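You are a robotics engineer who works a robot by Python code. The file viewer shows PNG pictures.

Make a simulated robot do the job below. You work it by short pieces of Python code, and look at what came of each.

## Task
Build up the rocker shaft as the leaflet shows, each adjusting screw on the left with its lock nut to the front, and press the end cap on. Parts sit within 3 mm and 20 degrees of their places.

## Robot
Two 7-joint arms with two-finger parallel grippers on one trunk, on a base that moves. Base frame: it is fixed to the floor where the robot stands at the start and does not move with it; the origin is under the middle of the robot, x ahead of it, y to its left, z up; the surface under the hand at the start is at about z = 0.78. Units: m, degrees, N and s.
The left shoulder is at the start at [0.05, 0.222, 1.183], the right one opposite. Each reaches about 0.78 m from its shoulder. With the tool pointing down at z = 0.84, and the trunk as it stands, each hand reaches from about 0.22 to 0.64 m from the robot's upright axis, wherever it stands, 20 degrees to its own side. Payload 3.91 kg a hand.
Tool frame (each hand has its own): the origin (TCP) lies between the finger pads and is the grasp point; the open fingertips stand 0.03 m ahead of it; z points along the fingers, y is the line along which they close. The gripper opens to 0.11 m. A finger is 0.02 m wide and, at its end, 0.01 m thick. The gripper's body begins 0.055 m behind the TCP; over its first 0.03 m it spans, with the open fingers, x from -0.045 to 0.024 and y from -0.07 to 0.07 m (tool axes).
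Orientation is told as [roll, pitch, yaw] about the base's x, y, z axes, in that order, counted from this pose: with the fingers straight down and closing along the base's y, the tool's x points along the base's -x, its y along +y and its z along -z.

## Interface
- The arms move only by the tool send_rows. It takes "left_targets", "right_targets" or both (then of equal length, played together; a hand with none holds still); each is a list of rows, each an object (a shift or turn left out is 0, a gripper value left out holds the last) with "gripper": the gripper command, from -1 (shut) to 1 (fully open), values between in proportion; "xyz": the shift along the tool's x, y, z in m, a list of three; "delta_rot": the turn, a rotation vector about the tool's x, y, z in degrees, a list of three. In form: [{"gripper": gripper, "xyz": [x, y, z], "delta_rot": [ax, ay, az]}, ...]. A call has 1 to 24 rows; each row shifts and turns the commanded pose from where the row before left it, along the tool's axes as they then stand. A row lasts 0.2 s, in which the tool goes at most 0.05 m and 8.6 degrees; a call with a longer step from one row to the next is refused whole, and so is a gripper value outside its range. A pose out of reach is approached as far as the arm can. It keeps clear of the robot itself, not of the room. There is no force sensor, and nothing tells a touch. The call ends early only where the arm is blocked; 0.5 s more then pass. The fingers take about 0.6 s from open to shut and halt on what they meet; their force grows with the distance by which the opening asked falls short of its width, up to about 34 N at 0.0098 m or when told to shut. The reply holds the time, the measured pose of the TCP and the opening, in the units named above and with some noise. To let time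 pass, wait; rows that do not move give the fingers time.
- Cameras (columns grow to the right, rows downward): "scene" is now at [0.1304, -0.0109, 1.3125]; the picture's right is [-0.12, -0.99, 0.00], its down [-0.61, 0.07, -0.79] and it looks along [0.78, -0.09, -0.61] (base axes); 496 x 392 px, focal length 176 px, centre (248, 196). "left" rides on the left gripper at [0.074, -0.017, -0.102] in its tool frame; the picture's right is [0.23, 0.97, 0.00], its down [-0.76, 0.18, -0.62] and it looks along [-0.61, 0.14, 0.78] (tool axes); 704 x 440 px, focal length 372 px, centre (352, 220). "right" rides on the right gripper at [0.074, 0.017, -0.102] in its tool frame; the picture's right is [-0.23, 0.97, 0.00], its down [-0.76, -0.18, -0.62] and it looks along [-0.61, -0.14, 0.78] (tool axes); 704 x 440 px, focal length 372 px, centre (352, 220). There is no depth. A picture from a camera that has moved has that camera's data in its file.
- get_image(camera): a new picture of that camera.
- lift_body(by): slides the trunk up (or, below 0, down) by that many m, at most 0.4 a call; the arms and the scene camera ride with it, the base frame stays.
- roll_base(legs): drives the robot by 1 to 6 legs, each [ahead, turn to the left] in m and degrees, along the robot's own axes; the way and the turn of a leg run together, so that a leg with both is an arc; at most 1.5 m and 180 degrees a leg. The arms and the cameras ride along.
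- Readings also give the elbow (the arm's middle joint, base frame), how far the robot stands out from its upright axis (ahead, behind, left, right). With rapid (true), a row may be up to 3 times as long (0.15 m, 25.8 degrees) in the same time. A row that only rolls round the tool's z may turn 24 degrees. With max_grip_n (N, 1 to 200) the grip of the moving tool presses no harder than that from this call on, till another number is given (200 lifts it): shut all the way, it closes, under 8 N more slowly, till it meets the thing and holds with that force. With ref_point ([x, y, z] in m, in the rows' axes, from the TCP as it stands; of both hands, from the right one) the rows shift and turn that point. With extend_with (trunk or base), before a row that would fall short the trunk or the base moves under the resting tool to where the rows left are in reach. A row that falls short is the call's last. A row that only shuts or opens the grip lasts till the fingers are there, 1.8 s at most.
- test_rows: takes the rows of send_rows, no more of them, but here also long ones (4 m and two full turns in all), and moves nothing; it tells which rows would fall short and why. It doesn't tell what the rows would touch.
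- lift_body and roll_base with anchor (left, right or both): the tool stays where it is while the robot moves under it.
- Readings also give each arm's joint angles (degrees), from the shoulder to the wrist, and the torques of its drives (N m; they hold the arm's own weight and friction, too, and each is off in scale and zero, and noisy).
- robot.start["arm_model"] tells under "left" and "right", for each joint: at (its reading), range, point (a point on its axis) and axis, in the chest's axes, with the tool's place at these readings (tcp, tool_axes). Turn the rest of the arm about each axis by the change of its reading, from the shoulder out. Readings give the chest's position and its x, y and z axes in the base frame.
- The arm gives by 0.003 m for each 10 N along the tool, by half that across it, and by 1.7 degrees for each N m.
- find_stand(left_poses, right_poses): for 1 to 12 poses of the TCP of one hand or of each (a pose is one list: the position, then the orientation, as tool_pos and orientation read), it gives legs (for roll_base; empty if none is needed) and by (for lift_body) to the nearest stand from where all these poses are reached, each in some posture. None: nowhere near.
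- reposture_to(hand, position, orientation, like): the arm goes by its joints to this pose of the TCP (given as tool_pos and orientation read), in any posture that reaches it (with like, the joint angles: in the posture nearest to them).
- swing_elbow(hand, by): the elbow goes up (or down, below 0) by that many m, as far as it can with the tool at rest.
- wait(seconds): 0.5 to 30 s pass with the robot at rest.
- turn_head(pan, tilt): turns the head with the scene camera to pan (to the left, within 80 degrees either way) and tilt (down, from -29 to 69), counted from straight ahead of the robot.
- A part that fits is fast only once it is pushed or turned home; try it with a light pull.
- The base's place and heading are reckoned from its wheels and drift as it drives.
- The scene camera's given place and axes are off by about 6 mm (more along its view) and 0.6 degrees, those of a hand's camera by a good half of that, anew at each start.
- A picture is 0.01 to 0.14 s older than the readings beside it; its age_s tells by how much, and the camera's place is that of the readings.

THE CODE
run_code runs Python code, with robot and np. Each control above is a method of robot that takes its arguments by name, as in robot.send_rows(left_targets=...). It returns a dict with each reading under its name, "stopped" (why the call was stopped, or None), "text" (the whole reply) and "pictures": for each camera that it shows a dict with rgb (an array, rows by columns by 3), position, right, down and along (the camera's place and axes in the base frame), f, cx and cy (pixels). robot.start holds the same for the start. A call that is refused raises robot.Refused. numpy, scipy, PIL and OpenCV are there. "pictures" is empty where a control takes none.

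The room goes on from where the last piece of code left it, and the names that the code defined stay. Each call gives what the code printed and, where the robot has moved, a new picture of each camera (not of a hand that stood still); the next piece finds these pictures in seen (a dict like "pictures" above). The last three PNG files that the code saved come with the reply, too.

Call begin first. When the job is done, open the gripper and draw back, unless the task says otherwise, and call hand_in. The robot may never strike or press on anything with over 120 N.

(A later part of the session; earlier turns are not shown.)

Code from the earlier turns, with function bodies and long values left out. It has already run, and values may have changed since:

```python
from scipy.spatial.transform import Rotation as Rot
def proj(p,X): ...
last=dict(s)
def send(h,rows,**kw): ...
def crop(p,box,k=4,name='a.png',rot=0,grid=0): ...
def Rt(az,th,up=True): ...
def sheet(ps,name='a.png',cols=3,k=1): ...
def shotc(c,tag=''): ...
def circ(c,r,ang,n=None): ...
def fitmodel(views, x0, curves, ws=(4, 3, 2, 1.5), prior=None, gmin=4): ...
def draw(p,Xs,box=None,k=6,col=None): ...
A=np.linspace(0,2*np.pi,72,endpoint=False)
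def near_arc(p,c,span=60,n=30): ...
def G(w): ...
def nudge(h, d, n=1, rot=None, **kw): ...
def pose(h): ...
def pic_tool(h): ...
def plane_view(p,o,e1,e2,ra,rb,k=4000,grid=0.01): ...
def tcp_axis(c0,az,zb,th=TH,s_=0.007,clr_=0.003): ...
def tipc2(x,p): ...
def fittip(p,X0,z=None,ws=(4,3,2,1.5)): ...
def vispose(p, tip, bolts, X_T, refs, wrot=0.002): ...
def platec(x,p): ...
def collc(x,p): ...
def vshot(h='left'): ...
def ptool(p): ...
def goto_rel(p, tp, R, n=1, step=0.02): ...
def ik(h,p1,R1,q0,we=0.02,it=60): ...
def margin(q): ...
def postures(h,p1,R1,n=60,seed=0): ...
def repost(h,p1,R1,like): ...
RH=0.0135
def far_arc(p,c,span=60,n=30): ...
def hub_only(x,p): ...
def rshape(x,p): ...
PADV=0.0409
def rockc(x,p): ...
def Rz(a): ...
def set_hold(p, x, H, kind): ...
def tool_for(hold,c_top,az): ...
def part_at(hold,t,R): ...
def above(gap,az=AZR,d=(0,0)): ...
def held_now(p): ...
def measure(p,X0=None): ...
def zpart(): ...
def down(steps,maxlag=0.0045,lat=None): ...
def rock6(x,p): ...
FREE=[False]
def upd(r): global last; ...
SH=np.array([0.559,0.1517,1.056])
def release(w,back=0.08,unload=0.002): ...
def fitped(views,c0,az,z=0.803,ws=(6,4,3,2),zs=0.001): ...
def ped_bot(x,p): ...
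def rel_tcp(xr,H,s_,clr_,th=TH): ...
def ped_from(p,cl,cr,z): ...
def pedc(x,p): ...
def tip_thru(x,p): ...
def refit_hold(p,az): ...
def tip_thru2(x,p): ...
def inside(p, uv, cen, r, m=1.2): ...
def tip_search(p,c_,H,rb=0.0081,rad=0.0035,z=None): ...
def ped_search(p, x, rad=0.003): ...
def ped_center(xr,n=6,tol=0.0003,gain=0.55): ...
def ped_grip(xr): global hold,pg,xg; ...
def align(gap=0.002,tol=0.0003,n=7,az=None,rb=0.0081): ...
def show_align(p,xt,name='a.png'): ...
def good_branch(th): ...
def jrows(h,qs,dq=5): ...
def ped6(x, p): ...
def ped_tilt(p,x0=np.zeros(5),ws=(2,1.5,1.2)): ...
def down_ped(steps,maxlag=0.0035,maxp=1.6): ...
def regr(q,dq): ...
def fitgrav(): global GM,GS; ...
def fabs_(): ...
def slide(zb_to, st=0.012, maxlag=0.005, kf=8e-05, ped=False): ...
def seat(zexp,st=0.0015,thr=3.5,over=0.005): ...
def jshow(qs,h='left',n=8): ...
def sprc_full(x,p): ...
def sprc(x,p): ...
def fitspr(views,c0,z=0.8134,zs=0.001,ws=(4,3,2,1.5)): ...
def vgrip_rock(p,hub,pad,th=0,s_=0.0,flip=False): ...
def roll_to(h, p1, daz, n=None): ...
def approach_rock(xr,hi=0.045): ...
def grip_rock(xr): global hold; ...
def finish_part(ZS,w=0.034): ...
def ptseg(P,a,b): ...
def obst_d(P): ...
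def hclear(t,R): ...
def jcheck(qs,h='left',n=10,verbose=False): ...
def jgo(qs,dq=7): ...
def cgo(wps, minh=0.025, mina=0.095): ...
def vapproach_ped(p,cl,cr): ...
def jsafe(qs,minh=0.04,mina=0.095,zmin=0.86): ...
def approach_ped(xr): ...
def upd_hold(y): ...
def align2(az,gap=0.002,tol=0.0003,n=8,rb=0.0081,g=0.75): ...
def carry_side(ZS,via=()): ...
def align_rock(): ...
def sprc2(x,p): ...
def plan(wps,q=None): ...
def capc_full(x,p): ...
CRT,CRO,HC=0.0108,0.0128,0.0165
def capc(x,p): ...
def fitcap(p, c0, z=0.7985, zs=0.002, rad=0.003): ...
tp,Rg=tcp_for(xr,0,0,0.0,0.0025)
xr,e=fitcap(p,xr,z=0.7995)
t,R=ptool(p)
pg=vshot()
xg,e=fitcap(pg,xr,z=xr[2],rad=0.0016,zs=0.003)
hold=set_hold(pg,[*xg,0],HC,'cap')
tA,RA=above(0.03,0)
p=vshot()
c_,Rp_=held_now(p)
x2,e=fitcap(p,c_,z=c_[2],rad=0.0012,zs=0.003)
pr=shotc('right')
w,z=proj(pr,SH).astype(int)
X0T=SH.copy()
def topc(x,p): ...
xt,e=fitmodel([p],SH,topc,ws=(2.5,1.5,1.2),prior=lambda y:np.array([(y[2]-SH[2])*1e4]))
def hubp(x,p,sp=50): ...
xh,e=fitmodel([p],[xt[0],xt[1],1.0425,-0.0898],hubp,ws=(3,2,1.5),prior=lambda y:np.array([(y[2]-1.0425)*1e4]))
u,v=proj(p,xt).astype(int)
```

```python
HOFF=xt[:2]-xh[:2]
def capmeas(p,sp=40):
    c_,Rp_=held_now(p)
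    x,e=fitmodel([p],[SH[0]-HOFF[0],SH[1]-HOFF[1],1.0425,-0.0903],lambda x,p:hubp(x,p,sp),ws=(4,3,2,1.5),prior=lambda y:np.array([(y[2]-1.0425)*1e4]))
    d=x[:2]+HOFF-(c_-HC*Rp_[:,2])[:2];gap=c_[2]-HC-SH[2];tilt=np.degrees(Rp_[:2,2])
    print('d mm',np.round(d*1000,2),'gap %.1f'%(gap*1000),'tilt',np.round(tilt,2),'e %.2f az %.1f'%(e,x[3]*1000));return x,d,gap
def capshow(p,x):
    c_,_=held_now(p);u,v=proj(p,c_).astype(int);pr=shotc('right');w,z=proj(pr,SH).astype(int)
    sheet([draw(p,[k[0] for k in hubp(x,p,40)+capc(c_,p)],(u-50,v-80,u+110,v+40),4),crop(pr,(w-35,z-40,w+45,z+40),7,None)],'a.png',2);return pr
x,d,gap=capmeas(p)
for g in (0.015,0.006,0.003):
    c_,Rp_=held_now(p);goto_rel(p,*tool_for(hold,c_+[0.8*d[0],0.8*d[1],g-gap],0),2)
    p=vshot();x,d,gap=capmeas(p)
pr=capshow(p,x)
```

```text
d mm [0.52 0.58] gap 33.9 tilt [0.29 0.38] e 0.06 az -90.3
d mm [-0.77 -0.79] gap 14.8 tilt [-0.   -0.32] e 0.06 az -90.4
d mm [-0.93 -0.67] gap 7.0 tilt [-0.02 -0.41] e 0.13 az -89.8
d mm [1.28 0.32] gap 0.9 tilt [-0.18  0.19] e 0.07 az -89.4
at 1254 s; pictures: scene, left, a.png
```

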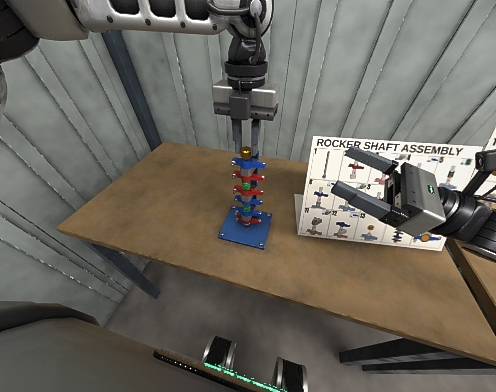

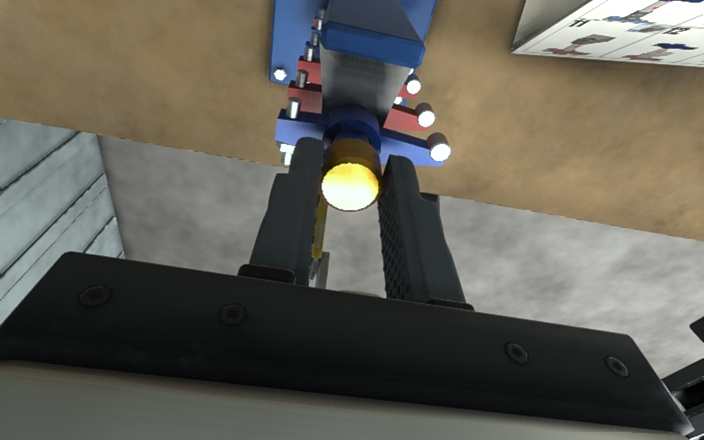

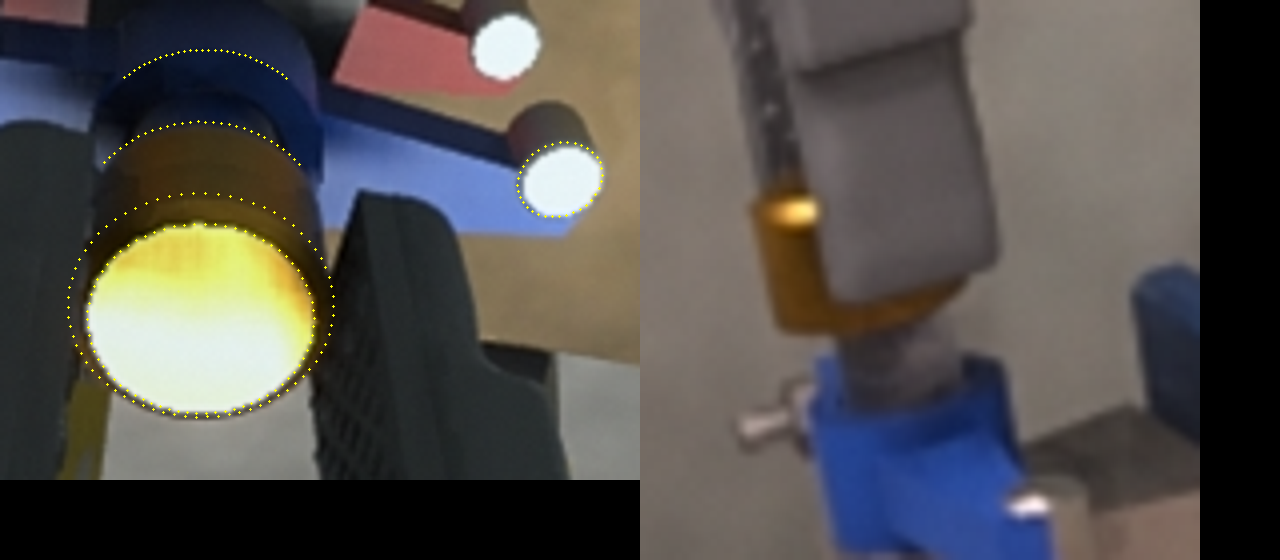

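```python
nudge('left',[0,0,0.004],2)
p=vshot();x,d,gap=capmeas(p)
prs=[shotc('right') for _ in range(4)];pr=dict(prs[0]);pr['rgb']=np.mean([q_['rgb'] for q_ in prs],axis=0).astype(np.uint8)
def sil(c,r,z0,z1,p,n=12):
    v=np.array(c[:2])-p['position'][:2];v/=np.linalg.norm(v);e=np.array([v[1],-v[0],0]);zz=np.linspace(z0,z1,n)
    return [(np.array([[c[0],c[1],z] for z in zz])+s*r*e,np.array([[c[0],c[1],z] for z in zz])+s*(r+0.01)*e) for s in(-1,1)]
c_,Rp_=held_now(p);t,R=ptool(p)
fing=[t+R@np.array([sx*0.01,sy,z]) for sx,sy in((-1,0.0128),(1,0.0228),(-1,0.0228)) for z in np.linspace(0.005,0.03,10)]
tipx=np.array([*(x[:2]+HOFF),SH[2]])
mods=[k[0] for k in sil(c_,CRO,c_[2]-HC,c_[2]-0.002,pr)+sil(tipx,0.00775,1.043,1.054,pr)+sil(x,RH,1.025,1.0425,pr)]+[circ(c_-[0,0,HC],CRO,near_arc(pr,c_,90)),circ(x[:3],RH,A),np.array(fing)]
w,z=proj(pr,SH).astype(int)
draw(pr,mods,(w-35,z-45,w+45,z+45),11).save('a.png');print(pr['position'])
```

```text
d mm [0.8  1.02] gap 5.7 tilt [-0.22  0.18] e 0.07 az -90.3
[ 0.4863 -0.1758  1.1459]
at 1255 s; pictures: scene, left, a.png
```

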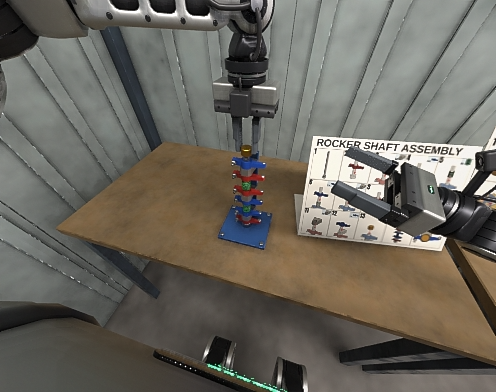

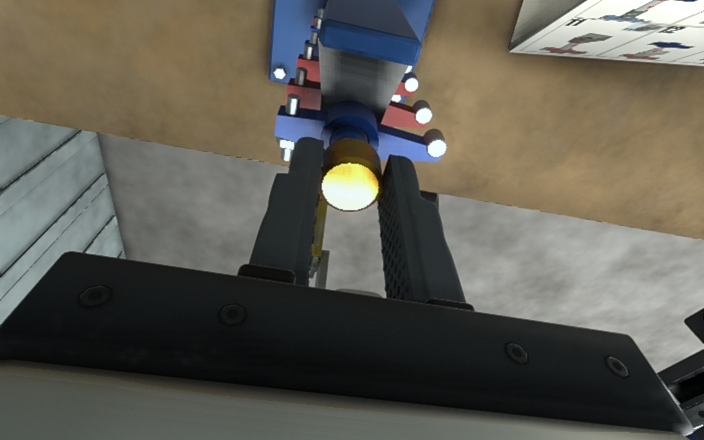

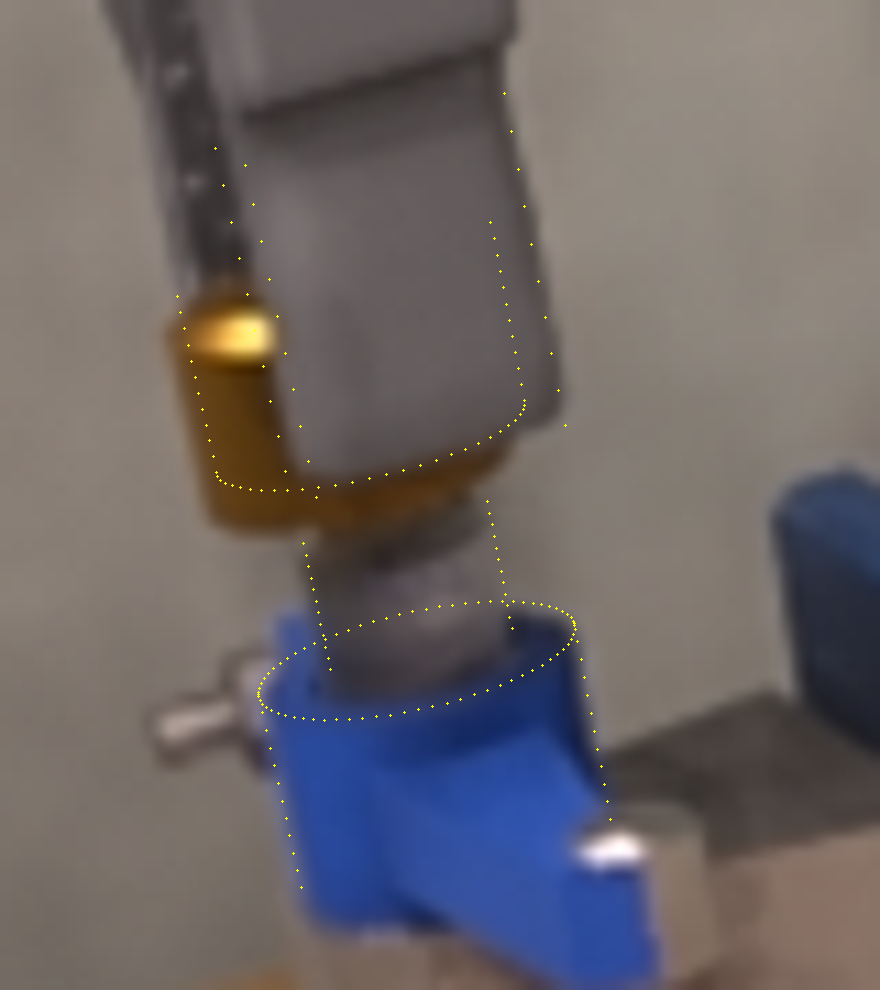

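```python
HOFF=HOFF+[0.00065,0]
def rover(p,x,name='a.png'):
    prs=[shotc('right') for _ in range(3)];pr=dict(prs[0]);pr['rgb']=np.mean([q_['rgb'] for q_ in prs],axis=0).astype(np.uint8)
    h0=np.array([XR[0],XR[1],XR[2]])
    mods=[k[0] for k in sil(h0,CRO,1.044,1.080,pr,20)+sil(h0,RH,h0[2]-0.0175,h0[2],pr)]
    w,z=proj(pr,SH).astype(int);draw(pr,mods,(w-35,z-45,w+45,z+45),10).save(name);return pr
XR=np.array([x[0]-0.0001,x[1],1.0425-0.002])
for i in range(8):
    p=vshot();x,d,gap=capmeas(p)
    if np.linalg.norm(d)<0.0005 and abs(gap-0.004)<0.0018: break
    c_,Rp_=held_now(p);t,R=ptool(p);t2,R2=tool_for(hold,c_+[0.7*d[0],0.7*d[1],0.6*(0.004-gap)],0)
    if np.degrees(np.linalg.norm(Rot.from_matrix(R2@R.T).as_rotvec()))<0.4: nudge('left',[0.7*d[0],0.7*d[1],0.6*(0.004-gap)])
    else: goto_rel(p,t2,R2)
pr=rover(p,x)
```

```text
d mm [1.44 1.03] gap 5.7 tilt [-0.22  0.18] e 0.08 az -90.3
d mm [ 0.44 -0.46] gap 6.1 tilt [0.31 0.41] e 0.16 az -90.1
d mm [ 0.4  -0.44] gap 4.8 tilt [-0.08 -0.29] e 0.16 az -90.1
d mm [-0.21 -0.55] gap 3.8 tilt [-0.01 -0.31] e 0.18 az -90.1
d mm [-0.38  0.55] gap 3.3 tilt [-0.03 -0.41] e 0.10 az -90.1
d mm [-0.05  0.77] gap 3.4 tilt [-0.2   0.23] e 0.05 az -90.1
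d mm [ 0.04 -0.48] gap 3.7 tilt [-0.18  0.24] e 0.11 az -90.3
at 1261 s; pictures: scene, a.png
```

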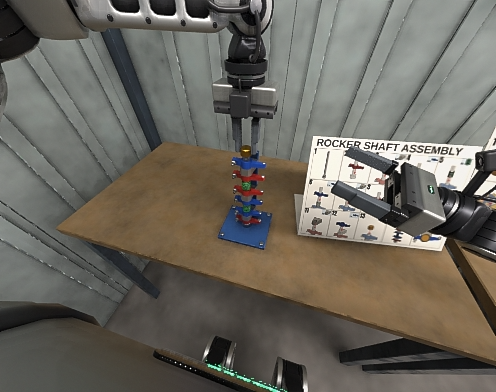

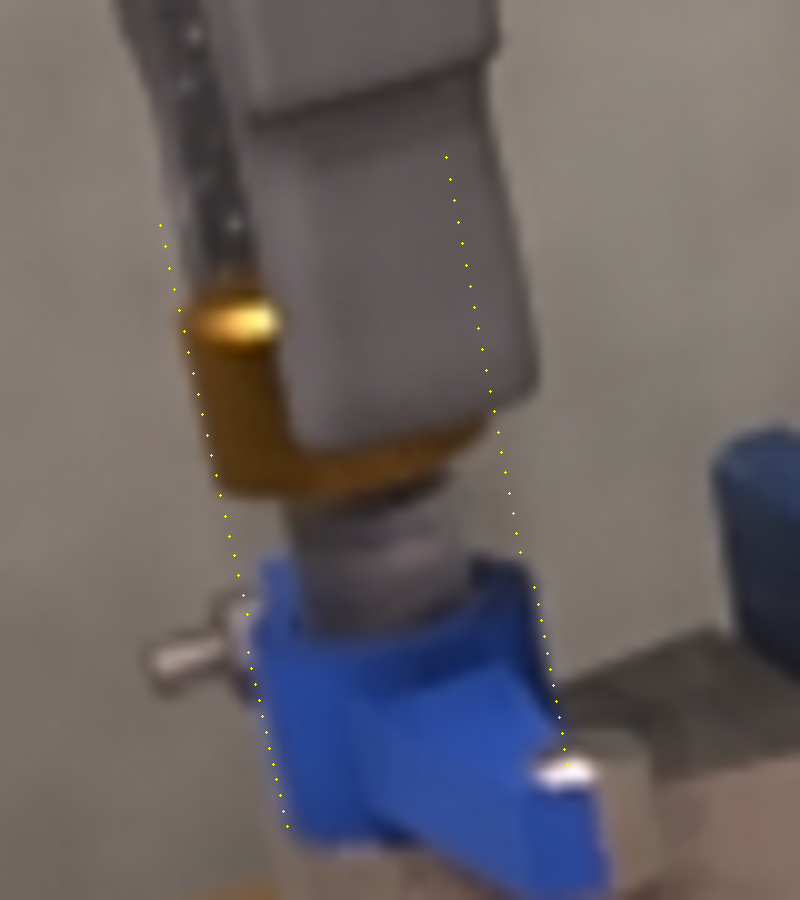

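```python
FREE[0]=False
print(fabs_())
def cappress(n,st=0.0015,fmax=20,kf=0.00006):
    Ff=np.zeros(3)
    for i in range(n):
        lat=np.clip(kf*Ff[:2],-0.0003,0.0003)
        nudge('left',[*lat,-st]);c1,_=zpart();F=fabs_();Ff=F*(np.abs(F)>2.5)
        q_=shotc('left');c_,_=held_now(q_);x2,e=fitmodel([q_],c_,lambda x,p:capc(x,p)[:1],ws=(3,2,1.5),prior=lambda y:(y[:2]-c_[:2])*1e4)
        print('  bottom %.4f'%(c1[2]-HC),'xy',np.round((c1-SH)[:2]*1000,1),'F',np.round(F,1),'slip up %.1f'%((x2[2]-c_[2])*1000),last['left_opening'])
        if F[2]>fmax or np.linalg.norm(F[:2])>12 or x2[2]-c_[2]>0.0015: break
nudge('left',[0,-0.0002,-0.001])
cappress(13)
p=vshot();pr=rover(p,x)
```

```text
[-1.9205  0.1662 -0.2924]
  bottom 1.0575 xy [ 1.4 -0.5] F [-2.6  0.3  0.8] slip up 0.1 0.0247
  bottom 1.0554 xy [1.4 0.5] F [-2.1  0.2  0.7] slip up 0.1 0.0247
  bottom 1.0550 xy [ 1.6 -0.2] F [-1.7  0.6  0.4] slip up 0.1 0.0247
  bottom 1.0532 xy [1.9 0.2] F [-1.9  1.1  0.6] slip up 0.1 0.0247
  bottom 1.0532 xy [1.8 0.3] F [-1.9  0.9  1. ] slip up 0.1 0.0247
  bottom 1.0482 xy [2.1 0.2] F [-1.9  0.3  0.7] slip up 0.1 0.0247
  bottom 1.0482 xy [2.  0.3] F [-1.9  0.4  0.7] slip up 0.1 0.0247
  bottom 1.0464 xy [ 1.9 -0.1] F [0.4 0.6 0.9] slip up 0.1 0.0247
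  bottom 1.0450 xy [1.5 0.1] F [-1.4  2.2  1.6] slip up 0.1 0.0247
  bottom 1.0450 xy [1.5 0. ] F [0.6 1.6 2.3] slip up 0.1 0.0247
  bottom 1.0451 xy [ 1.8 -0.1] F [0.3 1.9 5.1] slip up 0.0 0.0247
  bottom 1.0446 xy [1.3 0.5] F [1.5 4.4 9.2] slip up 0.1 0.0247
  bottom 1.0451 xy [1.4 0.2] F [ 3.1  3.  10. ] slip up 0.1 0.0247
at 1268 s; pictures: scene, left, a.png
```

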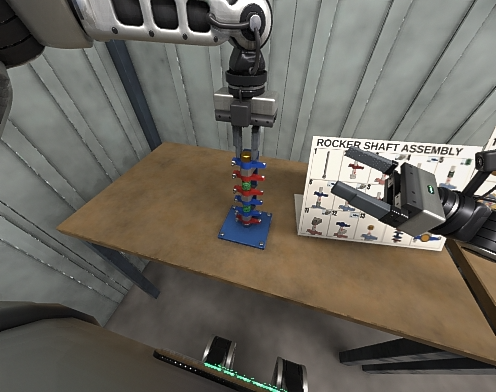

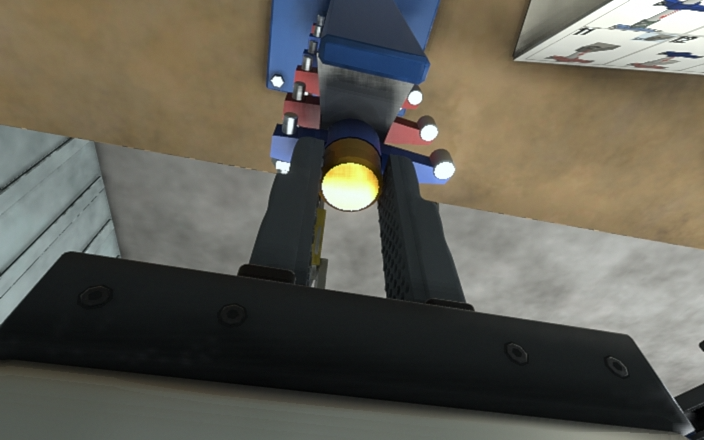

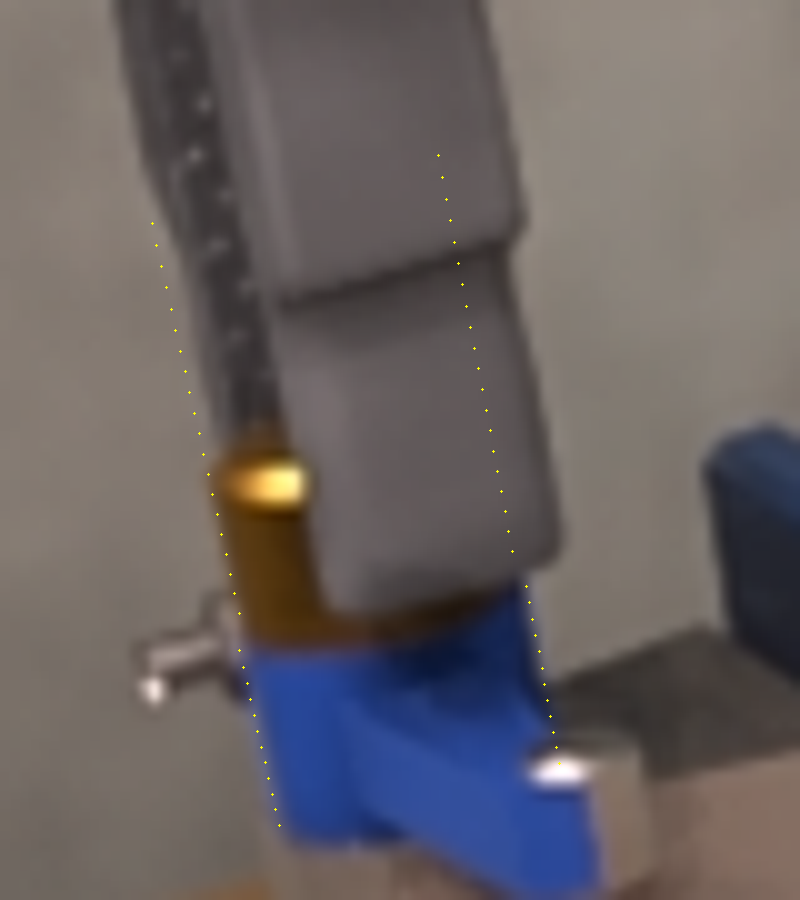

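```python
pr_a=pr
cappress(9,fmax=33,kf=0.00003)
p=vshot();pr_b=rover(p,x,'b.png')
w,z=proj(pr_b,SH).astype(int)
sheet([crop(q_,(w-25,z-15,w+25,z+35),12,None) for q_ in (pr_a,pr_b)],'a.png',2)
```

```text
bottom 1.0451 xy [1.4 0.1] F [-0.1  3.2 13.9] slip up 0.1 0.0247
  bottom 1.0451 xy [1.4 0.2] F [-0.4  3.6 17.4] slip up 0.1 0.0247
  bottom 1.0449 xy [1.4 0.1] F [-0.4  4.1 19.4] slip up 0.1 0.0247
  bottom 1.0435 xy [1.4 0.7] F [-0.2  3.9 18.7] slip up 0.6 0.0252
  bottom 1.0436 xy [2.2 0.1] F [ 0.5  2.2 19.8] slip up 2.0 0.0252
at 1271 s; pictures: scene, b.png, a.png
```

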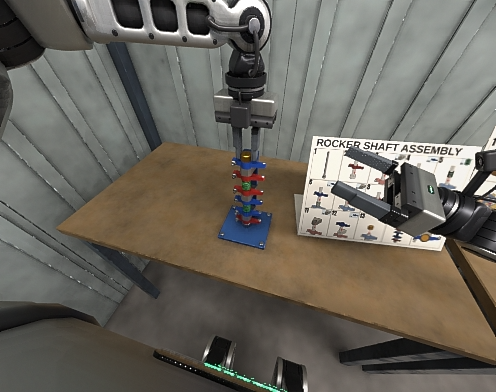

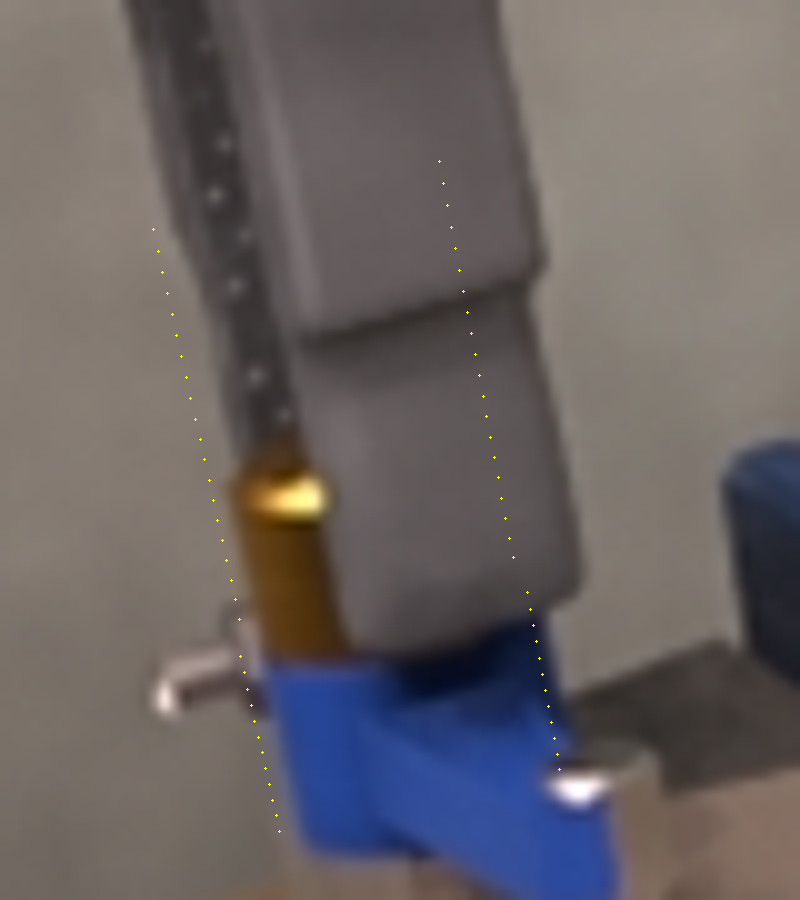

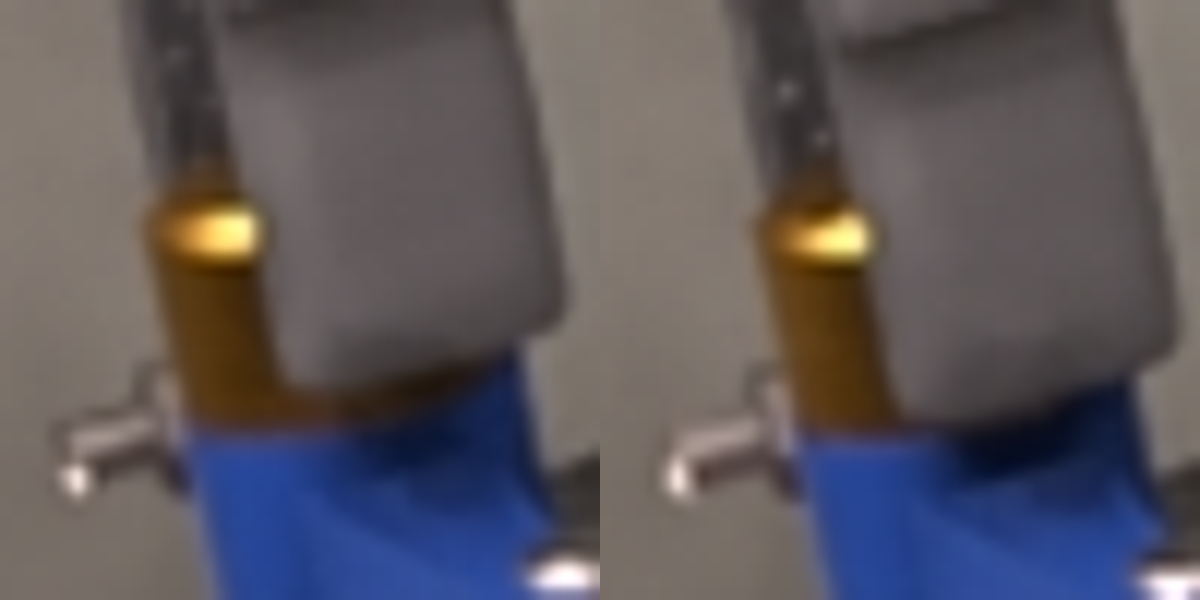

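```python
def capstep(dz):
    nudge('left',[0,0,dz]);t=pic_tool('left')[0];F=fabs_()
    q_=shotc('left');c_,_=held_now(q_);x2,e=fitmodel([q_],c_+[0,0,0.002],lambda x,p:capc(x,p)[:1],ws=(3,2,1.5),prior=lambda y:(y[:2]-c_[:2])*1e4)
    print('  tcp z %.4f'%t[2],'F',np.round(F,1),'cap in grip %.1f'%((x2[2]-c_[2])*1000),'cap top %.4f'%x2[2],last['left_opening']);return F,t[2]
z0=pic_tool('left')[0][2]
for i in range(9):
    F,z=capstep(0.0015)
    if F[2]<-5 or z>z0+0.0035: break
p=vshot();pr_c=shotc('right');w,z=proj(pr_c,SH).astype(int)
sheet([crop(q_,(w-25,z-15,w+25,z+35),12,None) for q_ in (pr_a,pr_c)],'a.png',2)
```

```text
tcp z 1.0771 F [-1.4  1.5 17.1] cap in grip 2.4 cap top 1.0633 0.0248
  tcp z 1.0752 F [-1.   0.9 15.1] cap in grip 2.4 cap top 1.0615 0.0248
  tcp z 1.0752 F [-0.7  0.3 11.5] cap in grip 2.3 cap top 1.0613 0.0248
  tcp z 1.0751 F [-0.8  0.  10. ] cap in grip 2.3 cap top 1.0613 0.0248
  tcp z 1.0756 F [-0.2 -0.3  5.7] cap in grip 2.2 cap top 1.0617 0.0248
  tcp z 1.0767 F [-0.7  1.5  5.3] cap in grip 2.4 cap top 1.0629 0.0248
  tcp z 1.0768 F [1.2 1.4 3.3] cap in grip 2.4 cap top 1.0630 0.0247
  tcp z 1.0768 F [ 1.7  0.7 -0.9] cap in grip 2.4 cap top 1.0630 0.0248
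  tcp z 1.0768 F [ 1.6  0.3 -2.4] cap in grip 2.4 cap top 1.0630 0.0248
at 1275 s; pictures: scene, a.png
```

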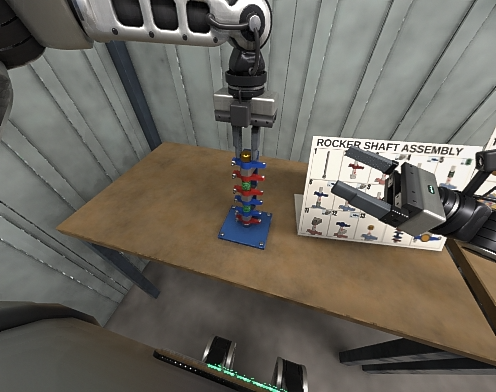

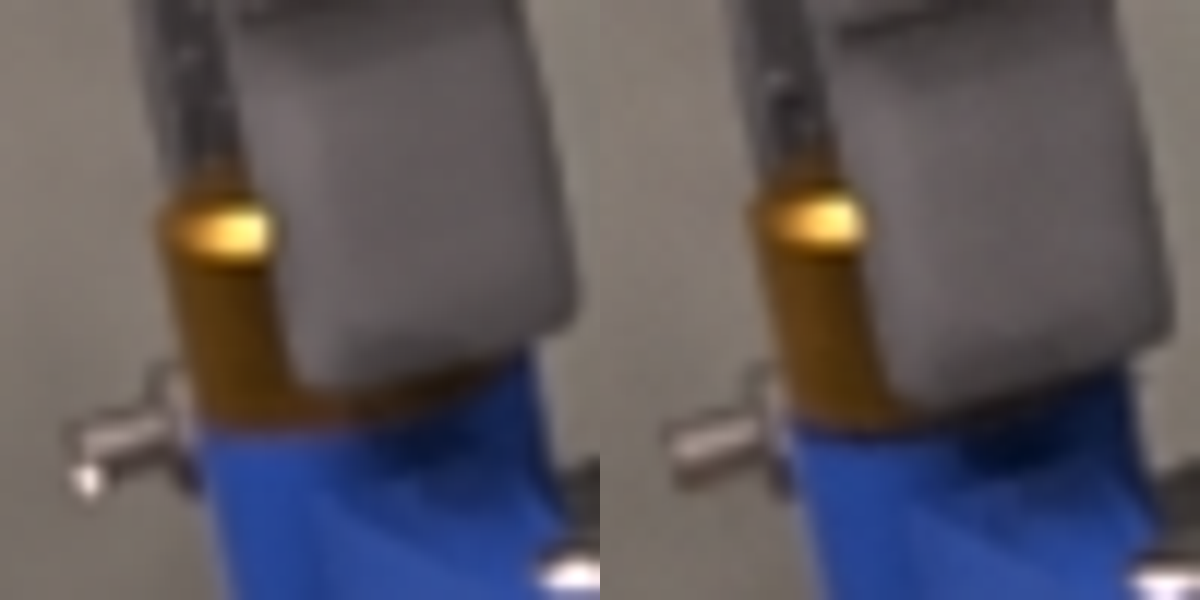

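```python
for i in range(3):
    F,z=capstep(0.0015)
    if F[2]<-6.5 or z>1.0795: break
p=vshot();pr_d=shotc('right');w,z=proj(pr_d,SH).astype(int)
sheet([crop(q_,(w-25,z-15,w+25,z+35),12,None) for q_ in (pr_c,pr_d)],'a.png',2)
```

```text
tcp z 1.0761 F [ 2.7 -1.6 -6.3] cap in grip 2.3 cap top 1.0623 0.0248
  tcp z 1.0761 F [  2.8  -2.7 -10.2] cap in grip 2.3 cap top 1.0622 0.0248
at 1276 s; pictures: scene, left, a.png
```

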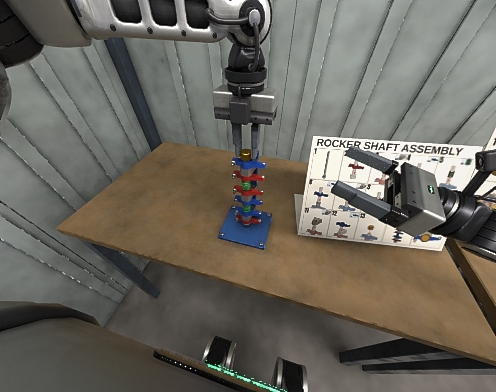

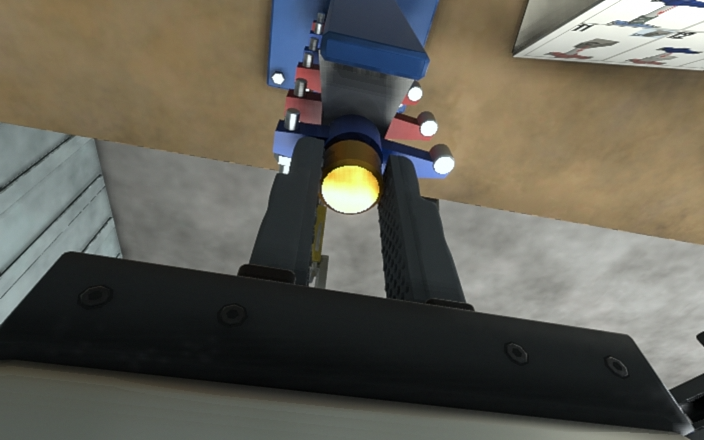

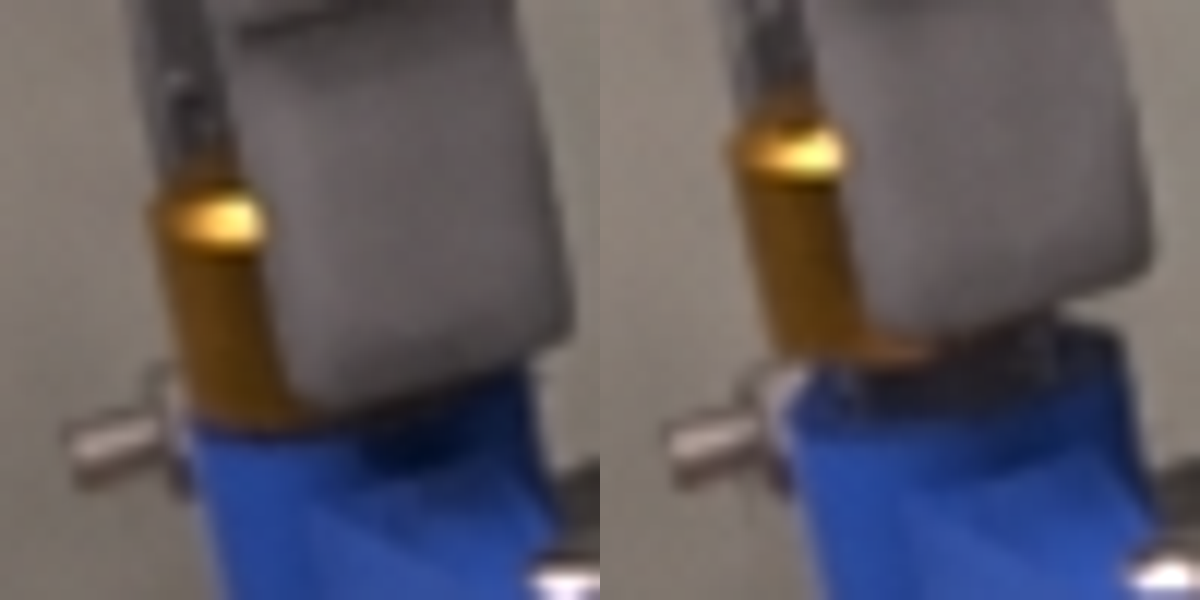

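```python
upd(robot.wait(seconds=0.5));print(pic_tool('left')[0],fabs_())
for i in range(12):
    F,z=capstep(-0.0015)
    if F[2]>11: break
p=vshot();pr_e=shotc('right');w,z=proj(pr_e,SH).astype(int)
sheet([crop(q_,(w-25,z-15,w+25,z+35),12,None) for q_ in (pr_a,pr_e)],'a.png',2)
```

```text
[0.5608 0.1519 1.0821] [ 1.2357 -0.4384 -0.6009]
  tcp z 1.0792 F [0.8 0.8 2.3] cap in grip 2.4 cap top 1.0654 0.0247
  tcp z 1.0779 F [-1.3  0.5  0.7] cap in grip 2.3 cap top 1.0641 0.0247
  tcp z 1.0761 F [-1.6  0.3  0.7] cap in grip 2.3 cap top 1.0623 0.0247
  tcp z 1.0759 F [-0.9 -1.1  0.7] cap in grip 2.3 cap top 1.0620 0.0247
  tcp z 1.0758 F [-1.9  0.5  5.2] cap in grip 2.3 cap top 1.0620 0.0247
  tcp z 1.0752 F [0.5 1.4 7.9] cap in grip 2.2 cap top 1.0613 0.0247
  tcp z 1.0752 F [-1.7  1.2  9.2] cap in grip 2.3 cap top 1.0613 0.0247
  tcp z 1.0752 F [-2.5  1.7 12.1] cap in grip 2.2 cap top 1.0612 0.0247
at 1281 s; pictures: scene, left, a.png
```

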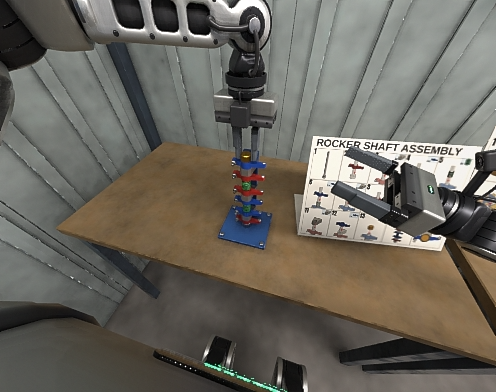

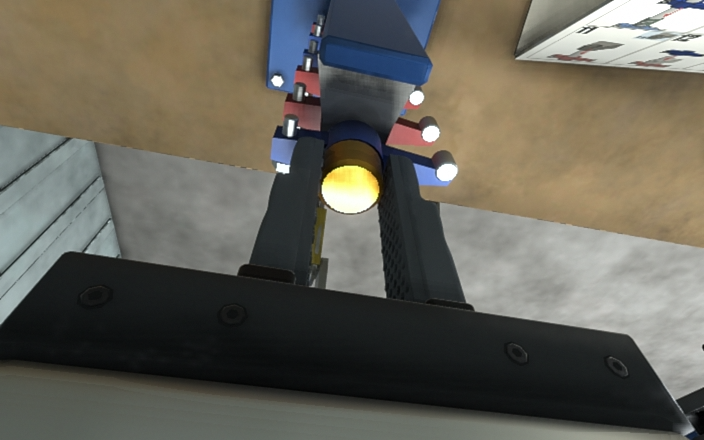

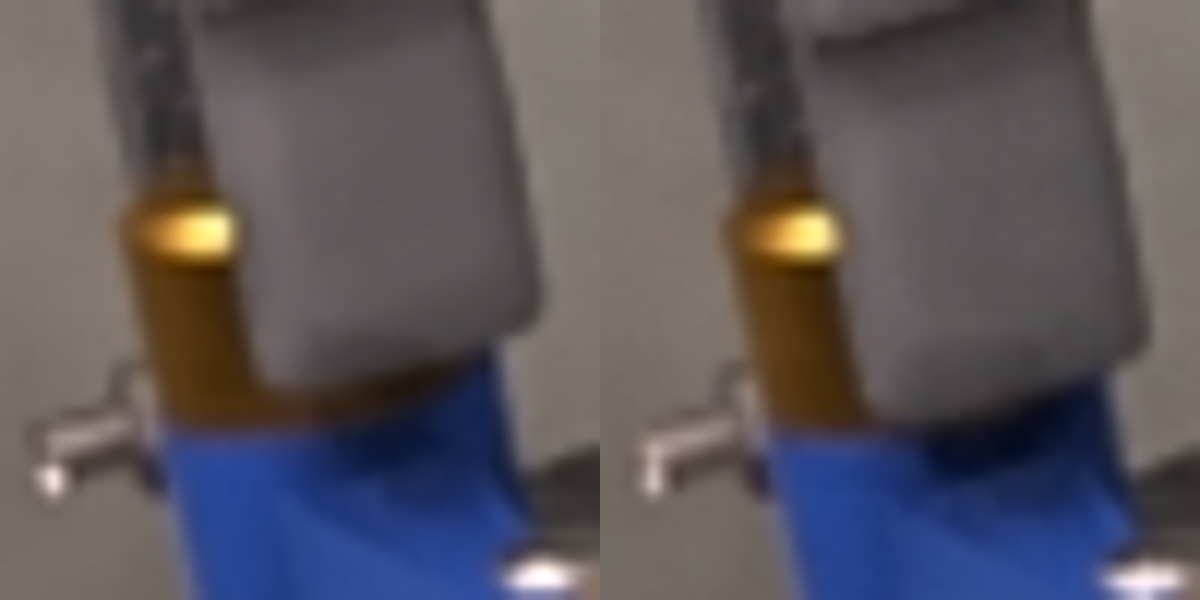

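```python
for i in range(5):
    F,z=capstep(0.0015)
    if F[2]<4.5: break
send('left',[{'gripper':G(0.036)}]);print(last['left_opening'])
nudge('left',[0,0,0.012],3);nudge('left',[0,0,0.025],3);FREE[0]=True
p=vshot();xc2,e=fitcap(p,[SH[0]+0.001,SH[1]],z=1.0612,rad=0.002);print(xc2,e)
pr_f=shotc('right');w,z=proj(pr_f,SH).astype(int)
sheet([draw(p,[k[0] for k in capc(xc2,p)]),crop(pr_f,(w-25,z-15,w+25,z+35),12,None)],'a.png',2)
send('left',[{'gripper':-1}],max_grip_n=20);print(last['left_opening'],pose('left')[0],fabs_())
```

```text
tcp z 1.0752 F [-1.2  0.8  8.1] cap in grip 2.2 cap top 1.0613 0.0247
  tcp z 1.0752 F [-1.2  0.4  6.6] cap in grip 2.4 cap top 1.0615 0.0247
  tcp z 1.0761 F [-1.4  0.2  2.9] cap in grip 2.3 cap top 1.0622 0.0247
0.0355
[0.5593 0.1519 1.0604] 0.11057313858888443
0.0003 [0.5605 0.1512 1.1093] [-1.7205  0.345   0.3284]
at 1287 s; pictures: scene, left, a.png
```

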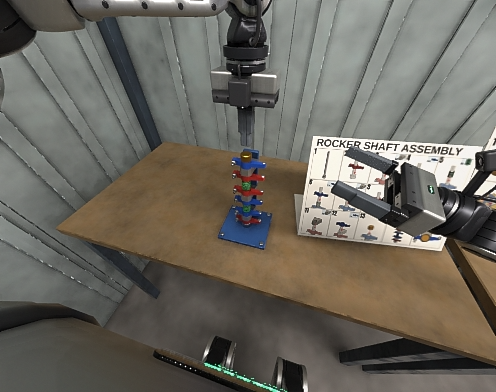

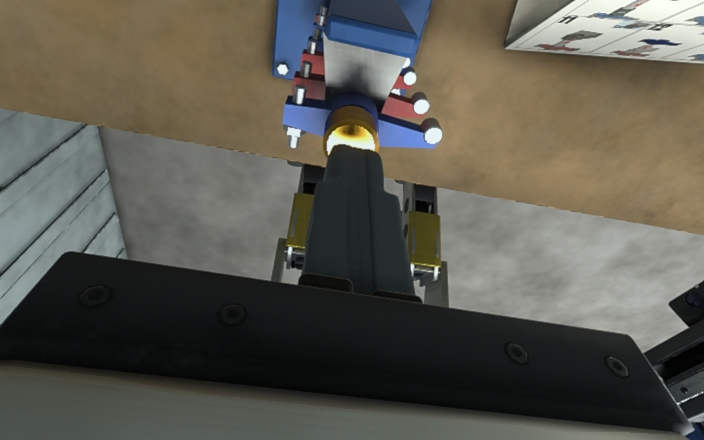

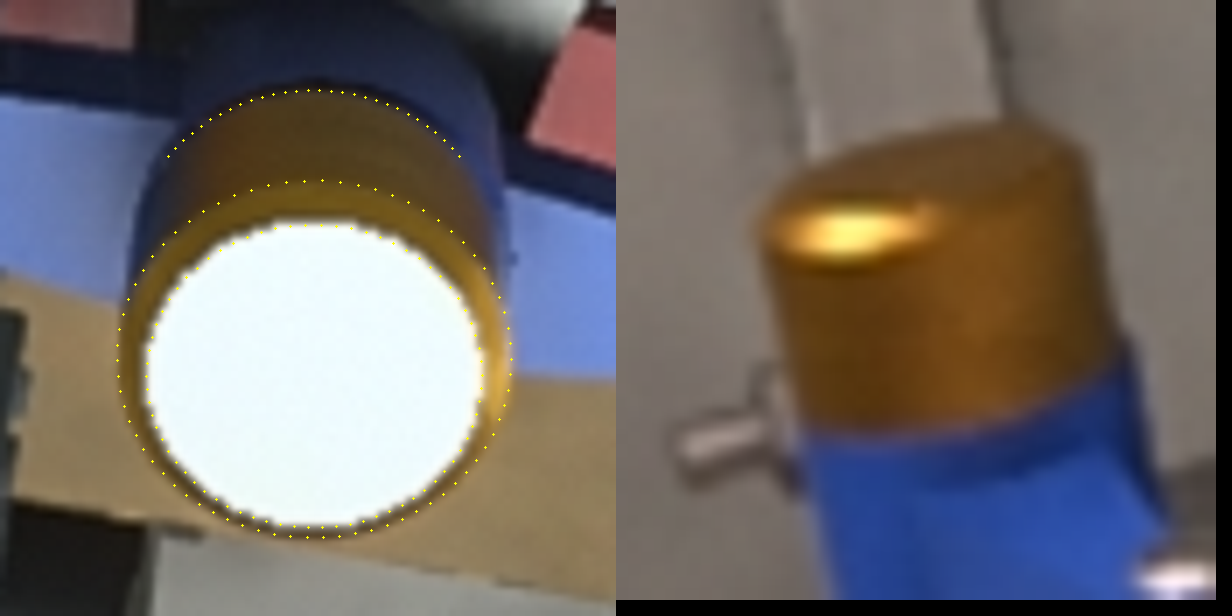

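```python
t,R=pic_tool('left')
goto_rel(vshot(),[0.5600,0.1517,1.096],Rt(0,0),3)
FREE[0]=False
print(pic_tool('left')[0],fabs_())
ims=[];over=0
for i in range(16):
    nudge('left',[0,0,-0.002]);t,R=pic_tool('left');F=fabs_()
    if F[2]>3: over+=0.002
    print('  tcp',np.round(t,4),'F',np.round(F,1),'tilt',np.round(np.degrees(R[:2,2]),1),last['left_opening'])
    if F[2]>3 and not ims: ims.append(shotc('right'))
    if F[2]>38 or over>0.019 or np.linalg.norm(F[:2])>14 or np.linalg.norm((t-SH)[:2])>0.004: break
upd(robot.wait(seconds=1));print(pic_tool('left')[0],fabs_())
ims.append(shotc('right'))
w,z=proj(ims[0],SH).astype(int)
sheet([crop(q_,(w-25,z-20,w+25,z+35),12,None) for q_ in ims],'a.png',2)
```

```text
[0.5603 0.151  1.0978] [-1.8599  0.2986  1.0004]
  tcp [0.5605 0.1517 1.0943] F [-2.1  0.1  0.7] tilt [-0.2 -0.2] 0.0003
  tcp [0.5606 0.1524 1.0918] F [-1.9  0.2  0.9] tilt [-0.1 -0.2] 0.0003
  tcp [0.5596 0.1529 1.0921] F [-2.1  0.5  1.4] tilt [-0.3 -0.2] 0.0003
  tcp [0.5612 0.1518 1.0895] F [-2.2  0.6  0.5] tilt [-0.2 -0.2] 0.0003
  tcp [0.5611 0.1506 1.0889] F [-2.2  0.6  3. ] tilt [-0.  -0.2] 0.0003
  tcp [0.5611 0.1505 1.0888] F [-0.   3.3  6.6] tilt [ 0.1 -0.1] 0.0003
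  tcp [0.5614 0.1512 1.089 ] F [-0.7  4.4 12.5] tilt [ 0.3 -0. ] 0.0003
  tcp [0.5613 0.1512 1.089 ] F [ 0.3  2.9 15.3] tilt [ 0.4 -0.1] 0.0003
  tcp [0.5614 0.153  1.0893] F [-1.   5.  19.6] tilt [ 0.4 -0.1] 0.0003
  tcp [0.5607 0.1533 1.0876] F [-0.4  5.6 22. ] tilt [0.5 0.1] 0.0003
  tcp [0.5606 0.1516 1.0887] F [ 0.3  4.4 25.9] tilt [0.6 0.1] 0.0003
  tcp [0.5606 0.1516 1.0886] F [-2.7  6.1 29.2] tilt [0.6 0. ] 0.0003
  tcp [0.5606 0.1516 1.0887] F [-3.3  7.4 31.9] tilt [0.5 0.1] 0.0003
  tcp [0.5606 0.1516 1.0887] F [-2.7  7.5 35.2] tilt [0.6 0.1] 0.0003
  tcp [0.5593 0.1521 1.0882] F [ 0.3  6.9 37.5] tilt [0.8 0. ] 0.0003
[0.5593 0.152  1.0882] [ 0.2144  6.2142 37.1339]
at 1296 s; pictures: scene, left, a.png
```

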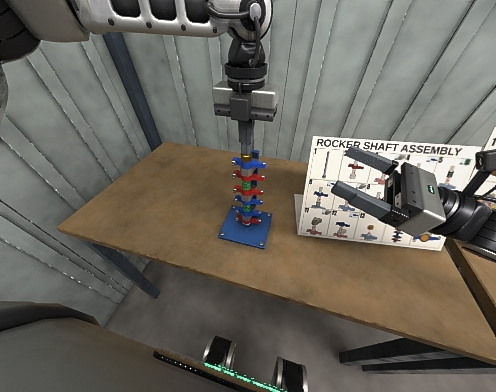

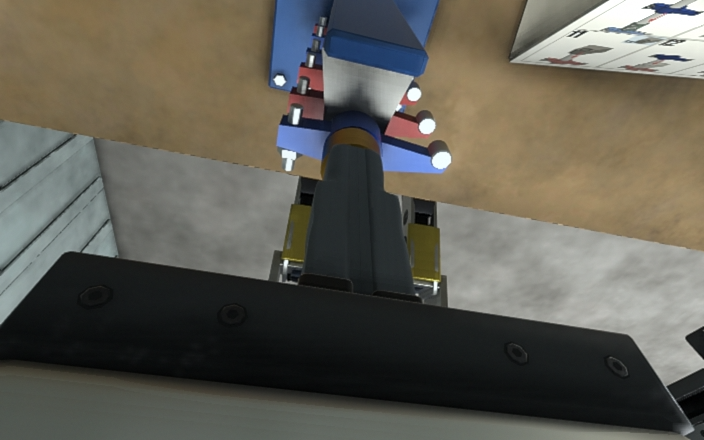

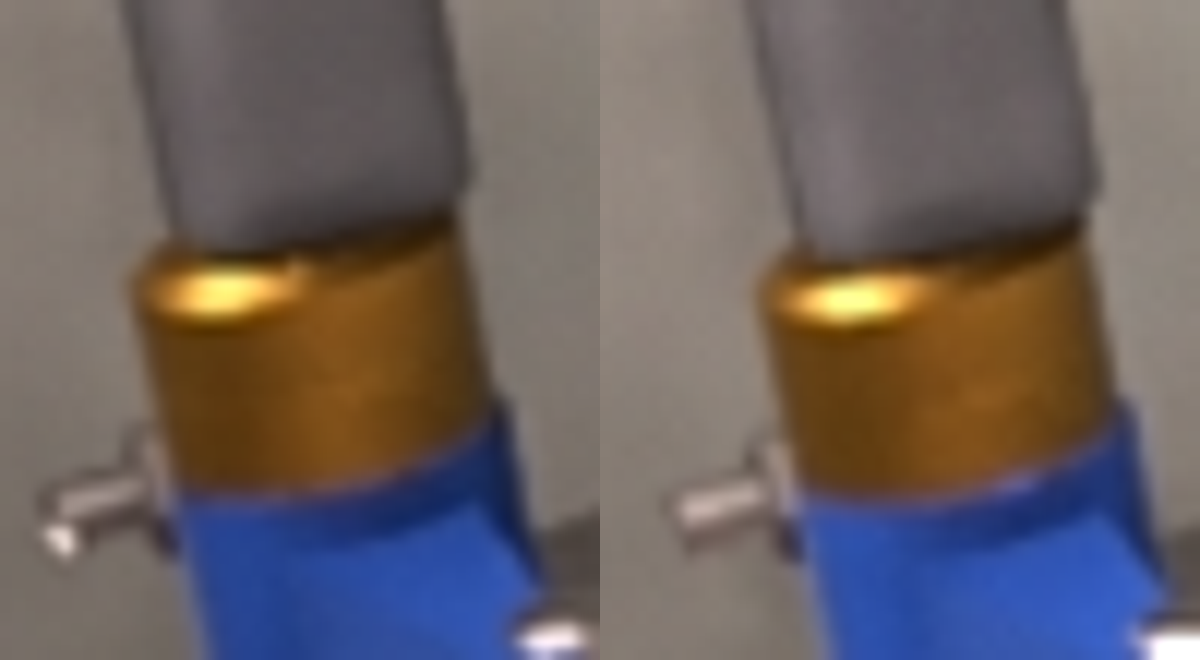

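```python
nudge('left',[0,0,0.022],6);nudge('left',[0,0,0.012],2);FREE[0]=True
send('left',[{'gripper':G(0.040)}],max_grip_n=20)
p=vshot();xc2,e=fitcap(p,[SH[0]+0.0005,SH[1]],z=1.060,rad=0.002);print(xc2,e,pose('left')[0])
pr_g=shotc('right')
goto_rel(p,[xc2[0]+0.0005,xc2[1],1.0785],Rt(0,0),4)
p=vshot();xc2,e=fitcap(p,xc2,z=1.060,rad=0.002);t,R=ptool(p);print(xc2,e,R.T@(xc2-t)*1000)
FREE[0]=False
send('left',[{'gripper':G(0.031)}]);send('left',[{'gripper':-1}],max_grip_n=6);print(last['left_opening'],fabs_())
ims=[shotc('right')]
z0=pic_tool('left')[0][2]
for i in range(6):
    nudge('left',[0,0,0.0015]);t,R=pic_tool('left');F=fabs_();q_=shotc('left');x2,e=fitcap(q_,xc2,z=xc2[2],rad=0.0016,zs=0.01)
    print('  tcp z %.4f'%t[2],'F',np.round(F,1),'cap top %.4f'%x2[2],last['left_opening'])
    if F[2]<-5 or t[2]>z0+0.004: break
ims.append(shotc('right'))
w,z=proj(ims[0],SH).astype(int)
sheet([crop(q_,(w-25,z-20,w+25,z+35),9,None) for q_ in [pr_g]+ims],'a.png',3)
```

```text
[0.5596 0.1521 1.061 ] 0.11408467971864551 [0.562  0.1523 1.102 ]
[0.5602 0.1517 1.0604] 0.1770192824260944 [-0.3195 -0.2564 17.317 ]
0.0252 [-1.519   0.5026  2.7772]
  tcp z 1.0777 F [ 1.   0.5 -1.1] cap top 1.0603 0.0252
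  tcp z 1.0777 F [-1.  -0.4 -3.7] cap top 1.0604 0.0252
  tcp z 1.0790 F [-1.8 -0.5 -7.4] cap top 1.0612 0.0252
at 1305 s; pictures: scene, left, a.png
```

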